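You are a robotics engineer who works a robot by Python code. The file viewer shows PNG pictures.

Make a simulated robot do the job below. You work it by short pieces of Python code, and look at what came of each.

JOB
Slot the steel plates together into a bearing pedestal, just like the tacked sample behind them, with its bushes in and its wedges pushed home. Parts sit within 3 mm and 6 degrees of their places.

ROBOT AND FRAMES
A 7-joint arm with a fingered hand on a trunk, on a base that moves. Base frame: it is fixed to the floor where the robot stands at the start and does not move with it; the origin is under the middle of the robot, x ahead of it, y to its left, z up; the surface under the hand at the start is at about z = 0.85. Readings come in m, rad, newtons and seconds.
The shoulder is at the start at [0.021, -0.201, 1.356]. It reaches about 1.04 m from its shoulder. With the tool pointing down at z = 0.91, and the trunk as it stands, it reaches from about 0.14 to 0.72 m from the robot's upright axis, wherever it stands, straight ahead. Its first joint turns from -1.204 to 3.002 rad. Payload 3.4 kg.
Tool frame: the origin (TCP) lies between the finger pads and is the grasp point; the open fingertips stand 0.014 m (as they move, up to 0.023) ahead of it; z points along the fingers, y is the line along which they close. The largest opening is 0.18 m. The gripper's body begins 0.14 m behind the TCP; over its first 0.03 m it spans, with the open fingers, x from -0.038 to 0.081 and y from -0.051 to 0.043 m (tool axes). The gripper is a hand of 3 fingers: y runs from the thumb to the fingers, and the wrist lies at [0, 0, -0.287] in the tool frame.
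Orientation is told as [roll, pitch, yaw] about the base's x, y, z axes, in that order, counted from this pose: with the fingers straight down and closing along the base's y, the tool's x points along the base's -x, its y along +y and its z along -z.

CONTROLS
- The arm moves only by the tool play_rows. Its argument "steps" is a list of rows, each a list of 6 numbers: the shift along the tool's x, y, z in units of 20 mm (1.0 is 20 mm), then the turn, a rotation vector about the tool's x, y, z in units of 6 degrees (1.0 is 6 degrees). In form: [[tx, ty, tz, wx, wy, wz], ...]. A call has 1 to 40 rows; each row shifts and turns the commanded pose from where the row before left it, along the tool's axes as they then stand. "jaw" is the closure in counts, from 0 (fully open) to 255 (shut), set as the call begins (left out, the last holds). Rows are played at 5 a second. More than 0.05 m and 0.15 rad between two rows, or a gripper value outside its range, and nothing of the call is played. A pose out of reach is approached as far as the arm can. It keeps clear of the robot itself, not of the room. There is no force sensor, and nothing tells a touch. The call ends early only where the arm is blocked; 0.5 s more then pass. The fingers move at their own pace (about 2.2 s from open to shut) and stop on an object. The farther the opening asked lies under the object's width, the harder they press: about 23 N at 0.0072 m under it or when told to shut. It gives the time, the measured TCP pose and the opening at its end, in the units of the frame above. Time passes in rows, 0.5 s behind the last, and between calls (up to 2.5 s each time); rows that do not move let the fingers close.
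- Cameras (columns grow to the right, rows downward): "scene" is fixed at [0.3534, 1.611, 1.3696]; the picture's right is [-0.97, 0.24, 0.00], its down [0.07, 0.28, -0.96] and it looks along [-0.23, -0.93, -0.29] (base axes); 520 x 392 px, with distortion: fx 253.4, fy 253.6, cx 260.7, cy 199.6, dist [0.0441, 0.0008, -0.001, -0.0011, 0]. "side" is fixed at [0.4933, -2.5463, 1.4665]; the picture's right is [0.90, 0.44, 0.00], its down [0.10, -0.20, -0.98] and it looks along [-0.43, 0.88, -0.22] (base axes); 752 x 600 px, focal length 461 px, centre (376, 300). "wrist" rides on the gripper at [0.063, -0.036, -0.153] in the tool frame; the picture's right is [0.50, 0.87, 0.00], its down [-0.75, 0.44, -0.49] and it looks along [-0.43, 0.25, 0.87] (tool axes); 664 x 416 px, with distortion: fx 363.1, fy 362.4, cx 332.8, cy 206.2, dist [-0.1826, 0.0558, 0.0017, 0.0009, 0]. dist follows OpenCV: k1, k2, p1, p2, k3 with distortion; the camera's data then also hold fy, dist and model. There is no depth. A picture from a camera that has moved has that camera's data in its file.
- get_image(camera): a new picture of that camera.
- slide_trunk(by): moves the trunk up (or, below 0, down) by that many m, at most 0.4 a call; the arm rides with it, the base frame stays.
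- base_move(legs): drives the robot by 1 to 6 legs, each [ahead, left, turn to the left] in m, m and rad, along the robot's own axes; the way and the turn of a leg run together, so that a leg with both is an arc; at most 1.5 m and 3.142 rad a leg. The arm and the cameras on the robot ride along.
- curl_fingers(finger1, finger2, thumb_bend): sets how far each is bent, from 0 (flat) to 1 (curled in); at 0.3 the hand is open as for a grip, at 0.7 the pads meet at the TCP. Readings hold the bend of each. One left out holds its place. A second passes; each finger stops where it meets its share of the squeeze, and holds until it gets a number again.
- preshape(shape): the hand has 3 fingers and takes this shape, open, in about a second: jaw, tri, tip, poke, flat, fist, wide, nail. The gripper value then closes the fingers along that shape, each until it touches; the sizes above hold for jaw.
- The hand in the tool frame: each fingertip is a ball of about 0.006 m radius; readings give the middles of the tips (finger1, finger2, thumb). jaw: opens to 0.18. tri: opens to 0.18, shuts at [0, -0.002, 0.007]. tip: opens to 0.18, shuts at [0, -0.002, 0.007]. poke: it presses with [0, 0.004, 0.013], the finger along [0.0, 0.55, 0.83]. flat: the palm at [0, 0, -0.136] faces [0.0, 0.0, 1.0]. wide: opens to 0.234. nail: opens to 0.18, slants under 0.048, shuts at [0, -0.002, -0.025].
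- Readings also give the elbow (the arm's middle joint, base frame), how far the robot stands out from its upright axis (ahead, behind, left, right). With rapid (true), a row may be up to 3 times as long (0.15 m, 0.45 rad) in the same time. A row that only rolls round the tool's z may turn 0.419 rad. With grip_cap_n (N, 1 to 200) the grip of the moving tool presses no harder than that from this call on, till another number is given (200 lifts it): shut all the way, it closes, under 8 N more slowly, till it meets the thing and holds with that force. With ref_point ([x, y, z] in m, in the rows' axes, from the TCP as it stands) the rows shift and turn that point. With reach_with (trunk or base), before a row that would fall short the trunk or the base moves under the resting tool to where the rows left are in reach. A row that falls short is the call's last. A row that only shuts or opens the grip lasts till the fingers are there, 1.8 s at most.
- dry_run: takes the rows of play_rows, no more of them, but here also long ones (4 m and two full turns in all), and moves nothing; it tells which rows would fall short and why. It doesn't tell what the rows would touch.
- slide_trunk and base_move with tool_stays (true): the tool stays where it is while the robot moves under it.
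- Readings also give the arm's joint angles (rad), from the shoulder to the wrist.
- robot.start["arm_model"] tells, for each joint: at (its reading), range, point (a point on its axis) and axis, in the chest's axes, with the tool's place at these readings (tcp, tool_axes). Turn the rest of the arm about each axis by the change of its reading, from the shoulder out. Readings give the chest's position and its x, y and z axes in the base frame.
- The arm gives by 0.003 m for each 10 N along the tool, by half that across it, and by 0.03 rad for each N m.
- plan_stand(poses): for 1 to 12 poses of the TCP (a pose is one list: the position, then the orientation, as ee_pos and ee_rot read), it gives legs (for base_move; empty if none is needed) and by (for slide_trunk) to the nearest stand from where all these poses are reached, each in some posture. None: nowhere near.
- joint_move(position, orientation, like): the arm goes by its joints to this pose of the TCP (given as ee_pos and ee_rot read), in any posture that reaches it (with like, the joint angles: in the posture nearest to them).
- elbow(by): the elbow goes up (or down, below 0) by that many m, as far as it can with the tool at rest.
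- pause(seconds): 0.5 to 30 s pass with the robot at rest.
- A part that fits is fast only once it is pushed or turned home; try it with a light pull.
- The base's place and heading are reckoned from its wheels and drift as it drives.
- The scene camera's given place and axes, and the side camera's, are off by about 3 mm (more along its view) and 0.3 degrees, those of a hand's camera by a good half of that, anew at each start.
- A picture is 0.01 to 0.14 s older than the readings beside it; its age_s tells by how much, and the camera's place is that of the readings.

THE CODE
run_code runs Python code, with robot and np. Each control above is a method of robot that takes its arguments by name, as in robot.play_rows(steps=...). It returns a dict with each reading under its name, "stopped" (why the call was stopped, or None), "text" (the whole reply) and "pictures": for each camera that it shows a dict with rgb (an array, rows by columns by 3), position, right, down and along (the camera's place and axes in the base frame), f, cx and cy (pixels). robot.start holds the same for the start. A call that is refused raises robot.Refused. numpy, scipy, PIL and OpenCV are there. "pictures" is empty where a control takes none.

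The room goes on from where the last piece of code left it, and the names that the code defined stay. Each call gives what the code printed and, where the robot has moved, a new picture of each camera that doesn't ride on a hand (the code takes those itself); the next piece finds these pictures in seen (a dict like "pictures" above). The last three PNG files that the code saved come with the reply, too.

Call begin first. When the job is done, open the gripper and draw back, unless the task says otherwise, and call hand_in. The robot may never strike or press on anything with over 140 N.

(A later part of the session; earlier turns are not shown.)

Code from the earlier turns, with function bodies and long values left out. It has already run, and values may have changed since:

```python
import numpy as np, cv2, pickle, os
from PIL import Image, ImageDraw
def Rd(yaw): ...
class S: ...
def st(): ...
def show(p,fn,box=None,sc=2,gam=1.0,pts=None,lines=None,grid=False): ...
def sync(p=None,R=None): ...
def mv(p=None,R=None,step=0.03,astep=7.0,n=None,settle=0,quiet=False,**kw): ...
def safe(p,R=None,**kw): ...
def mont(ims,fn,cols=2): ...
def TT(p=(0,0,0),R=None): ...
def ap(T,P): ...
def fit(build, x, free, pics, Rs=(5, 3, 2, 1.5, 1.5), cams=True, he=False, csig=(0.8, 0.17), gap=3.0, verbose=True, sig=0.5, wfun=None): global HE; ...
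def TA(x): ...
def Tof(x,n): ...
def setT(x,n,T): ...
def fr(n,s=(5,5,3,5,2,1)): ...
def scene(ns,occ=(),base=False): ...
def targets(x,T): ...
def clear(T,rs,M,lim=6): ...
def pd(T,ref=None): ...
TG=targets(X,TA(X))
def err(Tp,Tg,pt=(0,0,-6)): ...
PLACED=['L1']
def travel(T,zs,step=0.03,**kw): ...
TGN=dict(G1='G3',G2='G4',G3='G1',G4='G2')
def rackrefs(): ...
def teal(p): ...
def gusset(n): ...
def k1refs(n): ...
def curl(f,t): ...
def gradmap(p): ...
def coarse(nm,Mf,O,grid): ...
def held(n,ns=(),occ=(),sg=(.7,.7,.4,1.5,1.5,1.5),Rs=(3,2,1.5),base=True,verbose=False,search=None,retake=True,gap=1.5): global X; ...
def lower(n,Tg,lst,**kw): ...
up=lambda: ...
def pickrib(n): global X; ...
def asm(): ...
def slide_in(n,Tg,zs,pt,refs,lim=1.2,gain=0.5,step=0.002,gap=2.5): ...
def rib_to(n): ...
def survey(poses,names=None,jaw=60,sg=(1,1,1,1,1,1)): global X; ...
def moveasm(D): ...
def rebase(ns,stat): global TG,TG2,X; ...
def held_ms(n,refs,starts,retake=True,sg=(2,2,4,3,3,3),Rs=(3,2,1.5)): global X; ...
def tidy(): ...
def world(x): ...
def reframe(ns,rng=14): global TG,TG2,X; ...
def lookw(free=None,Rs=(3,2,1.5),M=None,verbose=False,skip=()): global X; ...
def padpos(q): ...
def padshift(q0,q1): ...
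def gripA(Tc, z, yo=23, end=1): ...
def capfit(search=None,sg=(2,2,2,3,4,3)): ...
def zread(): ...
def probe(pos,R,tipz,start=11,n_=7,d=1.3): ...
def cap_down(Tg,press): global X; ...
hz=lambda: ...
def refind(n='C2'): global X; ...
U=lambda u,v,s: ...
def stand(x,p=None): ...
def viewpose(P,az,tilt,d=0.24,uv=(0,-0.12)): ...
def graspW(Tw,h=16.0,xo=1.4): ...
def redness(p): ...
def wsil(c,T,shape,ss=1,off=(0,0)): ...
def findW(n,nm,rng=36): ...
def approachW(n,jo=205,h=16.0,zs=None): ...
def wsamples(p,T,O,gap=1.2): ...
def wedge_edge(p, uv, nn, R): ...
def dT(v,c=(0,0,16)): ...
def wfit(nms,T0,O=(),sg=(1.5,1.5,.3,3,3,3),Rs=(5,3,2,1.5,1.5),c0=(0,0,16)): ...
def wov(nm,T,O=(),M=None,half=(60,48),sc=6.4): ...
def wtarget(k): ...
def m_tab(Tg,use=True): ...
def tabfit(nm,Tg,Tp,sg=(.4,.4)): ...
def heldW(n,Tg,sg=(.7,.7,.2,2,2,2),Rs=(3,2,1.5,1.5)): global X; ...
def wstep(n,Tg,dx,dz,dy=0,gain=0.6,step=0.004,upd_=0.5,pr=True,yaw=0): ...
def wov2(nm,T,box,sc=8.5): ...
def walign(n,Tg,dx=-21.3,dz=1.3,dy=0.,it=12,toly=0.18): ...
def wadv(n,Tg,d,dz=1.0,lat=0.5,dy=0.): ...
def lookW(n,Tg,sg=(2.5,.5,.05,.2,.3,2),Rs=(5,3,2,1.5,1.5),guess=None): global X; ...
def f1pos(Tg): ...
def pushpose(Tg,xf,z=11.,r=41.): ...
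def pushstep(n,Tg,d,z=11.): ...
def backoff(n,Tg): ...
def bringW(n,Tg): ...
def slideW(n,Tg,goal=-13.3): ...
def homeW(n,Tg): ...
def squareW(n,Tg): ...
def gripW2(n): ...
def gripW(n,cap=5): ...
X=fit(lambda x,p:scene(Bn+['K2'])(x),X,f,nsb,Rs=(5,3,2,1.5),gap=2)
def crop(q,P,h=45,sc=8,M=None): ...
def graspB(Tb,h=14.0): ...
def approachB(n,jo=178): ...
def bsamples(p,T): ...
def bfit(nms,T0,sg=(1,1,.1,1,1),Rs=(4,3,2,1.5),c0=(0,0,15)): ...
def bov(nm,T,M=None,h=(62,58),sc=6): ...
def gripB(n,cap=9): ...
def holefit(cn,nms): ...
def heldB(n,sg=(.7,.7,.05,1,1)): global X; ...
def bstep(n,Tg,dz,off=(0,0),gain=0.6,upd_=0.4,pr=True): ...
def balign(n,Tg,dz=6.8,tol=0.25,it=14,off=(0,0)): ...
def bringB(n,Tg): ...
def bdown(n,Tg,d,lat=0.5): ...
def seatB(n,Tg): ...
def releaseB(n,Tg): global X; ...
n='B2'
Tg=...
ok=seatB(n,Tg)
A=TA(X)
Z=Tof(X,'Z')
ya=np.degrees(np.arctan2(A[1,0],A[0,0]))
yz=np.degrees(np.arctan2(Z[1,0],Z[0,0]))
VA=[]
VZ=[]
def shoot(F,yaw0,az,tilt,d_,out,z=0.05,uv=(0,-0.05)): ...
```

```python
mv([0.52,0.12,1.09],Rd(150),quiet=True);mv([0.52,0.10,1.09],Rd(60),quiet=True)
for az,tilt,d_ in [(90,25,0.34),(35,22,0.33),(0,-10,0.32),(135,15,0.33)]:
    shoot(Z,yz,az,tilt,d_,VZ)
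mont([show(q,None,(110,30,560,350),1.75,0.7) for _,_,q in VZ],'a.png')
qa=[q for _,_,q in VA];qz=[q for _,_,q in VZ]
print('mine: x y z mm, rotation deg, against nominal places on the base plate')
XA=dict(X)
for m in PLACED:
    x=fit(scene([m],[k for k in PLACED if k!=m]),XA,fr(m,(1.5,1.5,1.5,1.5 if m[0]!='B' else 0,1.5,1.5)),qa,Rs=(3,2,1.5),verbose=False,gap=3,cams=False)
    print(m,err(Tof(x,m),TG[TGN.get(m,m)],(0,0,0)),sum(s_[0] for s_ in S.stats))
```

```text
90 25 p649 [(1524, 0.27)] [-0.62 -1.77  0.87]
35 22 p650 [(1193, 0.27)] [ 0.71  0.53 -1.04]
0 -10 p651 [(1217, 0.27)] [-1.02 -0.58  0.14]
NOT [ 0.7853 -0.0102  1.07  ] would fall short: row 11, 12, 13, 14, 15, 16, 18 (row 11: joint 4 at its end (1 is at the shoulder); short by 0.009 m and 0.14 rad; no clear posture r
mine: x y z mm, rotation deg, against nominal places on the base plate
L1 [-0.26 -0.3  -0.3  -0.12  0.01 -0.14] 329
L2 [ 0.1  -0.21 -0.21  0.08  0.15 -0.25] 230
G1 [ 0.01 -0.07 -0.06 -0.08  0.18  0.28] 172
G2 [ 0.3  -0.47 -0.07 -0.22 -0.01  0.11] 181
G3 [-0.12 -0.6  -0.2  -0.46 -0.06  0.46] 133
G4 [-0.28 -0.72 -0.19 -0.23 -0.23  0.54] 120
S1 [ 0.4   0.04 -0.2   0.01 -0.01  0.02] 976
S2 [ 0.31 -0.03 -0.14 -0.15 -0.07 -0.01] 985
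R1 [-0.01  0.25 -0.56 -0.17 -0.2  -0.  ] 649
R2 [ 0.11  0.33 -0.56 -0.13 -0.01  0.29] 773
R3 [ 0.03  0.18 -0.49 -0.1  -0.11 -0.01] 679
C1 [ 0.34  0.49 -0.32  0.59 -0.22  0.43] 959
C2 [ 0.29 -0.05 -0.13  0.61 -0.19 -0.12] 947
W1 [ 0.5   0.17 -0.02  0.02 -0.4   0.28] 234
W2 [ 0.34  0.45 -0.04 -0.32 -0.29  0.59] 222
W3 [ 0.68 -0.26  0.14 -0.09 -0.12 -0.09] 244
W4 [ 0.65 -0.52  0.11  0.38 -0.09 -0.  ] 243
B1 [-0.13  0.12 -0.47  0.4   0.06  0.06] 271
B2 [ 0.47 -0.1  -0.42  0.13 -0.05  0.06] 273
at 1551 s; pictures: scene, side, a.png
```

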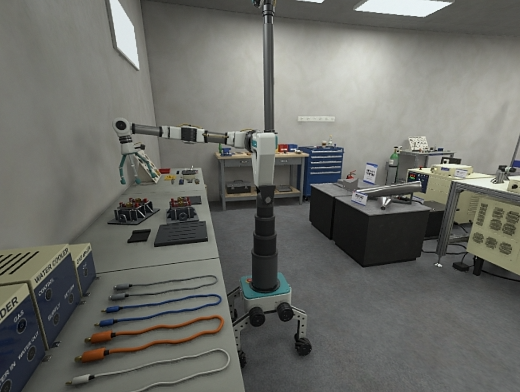

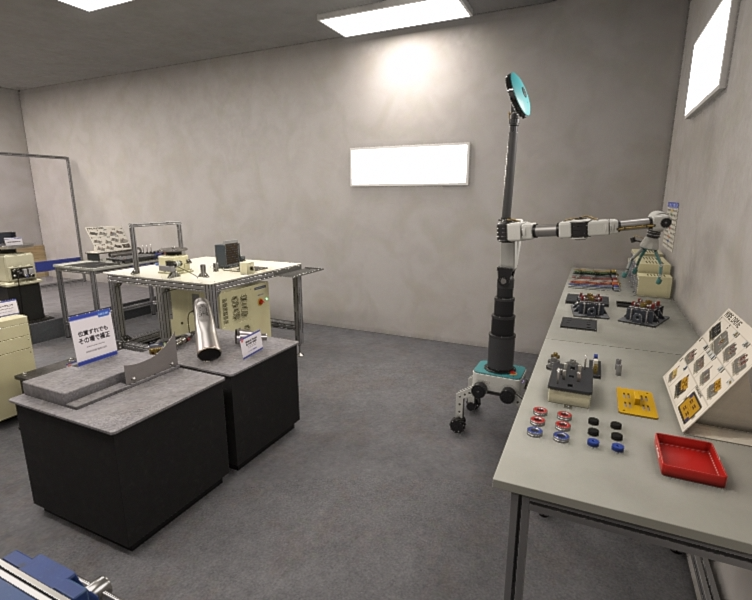

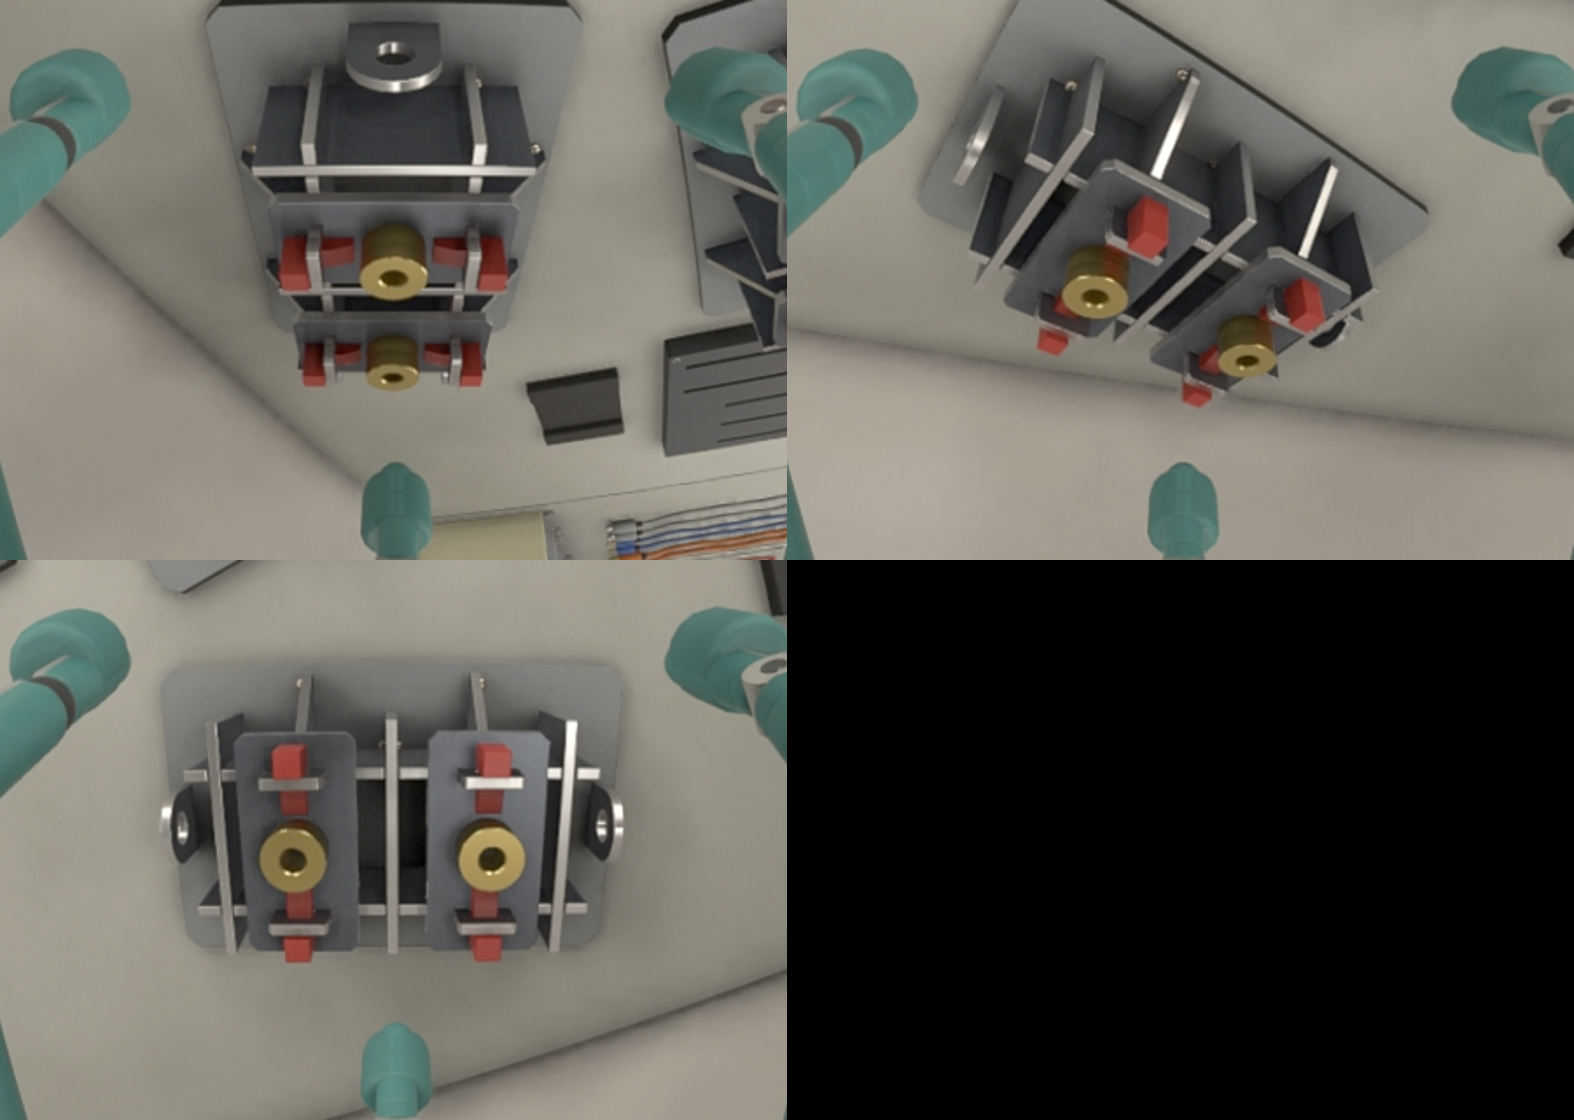

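```python
st()
XZ=dict(X);TZ=targets(X,Z)
for m in PLACED: setT(XZ,m,TZ[TGN.get(m,m)])
for m in PLACED:
    x=fit(scene([m],[k for k in PLACED if k!=m]),XZ,fr(m,(1.5,1.5,1.5,1.5 if m[0]!='B' else 0,1.5,1.5)),qz,Rs=(3,2,1.5),verbose=False,gap=3,cams=False)
    print('sample',m,err(Tof(x,m),TZ[TGN.get(m,m)],(0,0,0)),sum(s_[0] for s_ in S.stats))
sync()
print(safe([0.58,0.05,1.10],Rd(40),step=0.02,jaw=0))
print(safe([0.40,0.02,1.14],Rd(0),step=0.02,settle=4))
q=lookw();show(q,'a.png',sc=2,gam=0.75);st()
```

```text
t 1550.9 p [0.6937 0.1073 1.0693] rpy [ -5.21   9.17 -49.56] w 0.1603 stop None q [1.681, 0.314, -1.503, 0.56, -1.506, 1.84, 2.691]
sample L1 [ 0.15  0.3  -0.16  0.13 -0.02  0.19] 164
sample L2 [ 0.07  0.27 -0.19  0.41  0.08  0.2 ] 65
sample G1 [-0.04  0.17  0.15 -0.03  0.    0.04] 20
sample G2 [-0.33  0.13  0.04 -0.02 -0.2   0.15] 18
sample G3 [-0.36 -0.08 -0.02 -0.06  0.15  0.22] 104
sample G4 [-0.34 -0.29 -0.26 -0.24 -0.08  0.55] 98
sample S1 [ 0.05 -0.16  0.01 -0.13 -0.04 -0.  ] 409
sample S2 [ 0.22 -0.3  -0.29 -0.17 -0.02 -0.04] 408
sample R1 [-0.05  0.04 -0.17 -0.11 -0.16  0.07] 253
sample R2 [ 0.03  0.11 -0.21 -0.18 -0.2  -0.02] 389
sample R3 [ 0.18  0.09 -0.61 -0.56 -0.07 -0.02] 205
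sample C1 [-0.08 -0.19  0.58  1.52  0.02  0.14] 433
sample C2 [-0.24 -0.24  0.87  2.42 -0.19  0.04] 377
sample W1 [ 0.2  -0.04  0.24 -0.24 -0.93 -0.06] 126
sample W2 [ 0.2   0.11  0.04 -0.48 -0.35 -0.03] 109
sample W3 [ 0.21  0.09  0.36  0.23 -0.06 -0.03] 93
sample W4 [ 0.12 -0.01  0.25  0.18 -0.03 -0.35] 81
sample B1 [ 0.24  0.16  0.07  0.37 -1.08  0.  ] 148
sample B2 [ 0.25  0.05  0.04  0.32 -1.03  0.  ] 135
mv [0.58 0.05 1.1 ] err mm [ 2.1 -0.1 -1.2] deg [-0.11 -0.32  0.16] w 0.1802
True
mv [0.4  0.02 1.14] err mm [ 2.5 -2.3 -0.9] deg [-0.52 -0.06  0.52] w 0.1802
True
t 1556.9 p [0.4025 0.0177 1.1391] rpy [-0.52 -0.06  0.52] w 0.1802 stop None q [1.761, 1.101, -1.339, 1.993, -1.346, 1.894, 2.496]
at 1557 s; pictures: scene, side, a.png
```

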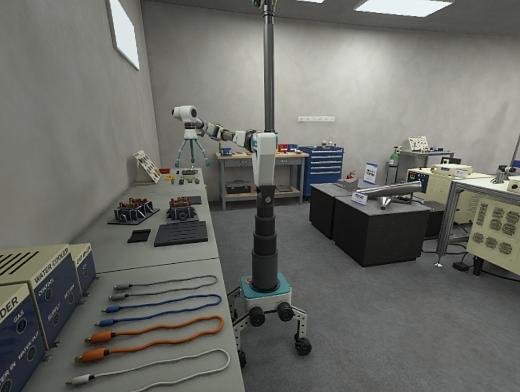

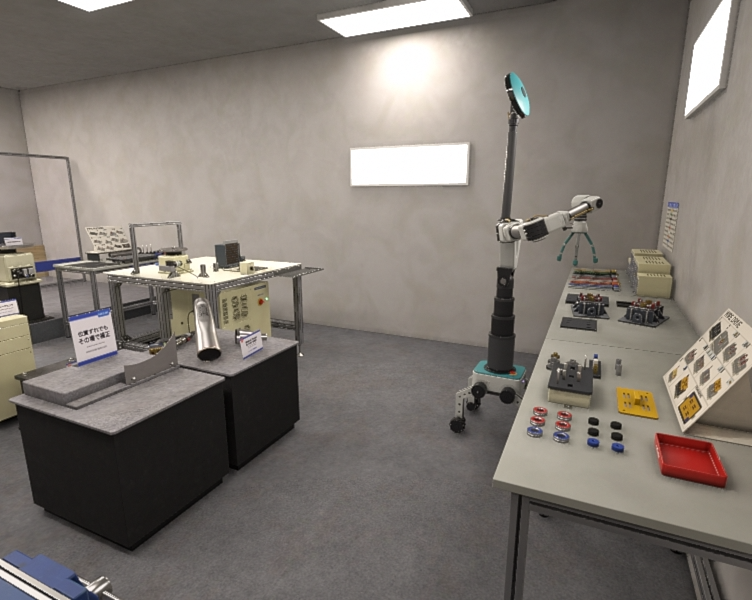

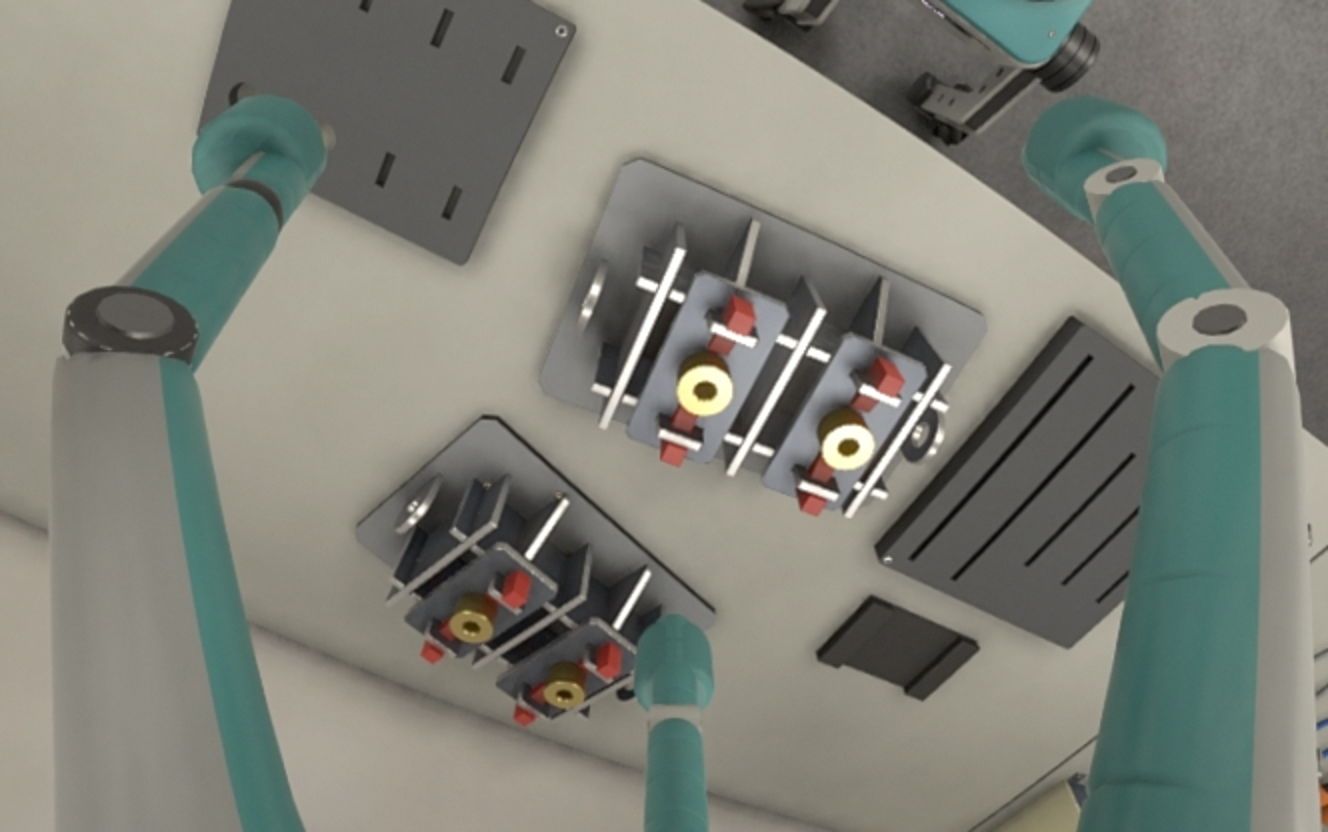

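Request:
hand_in()

```text
Handed in.
```

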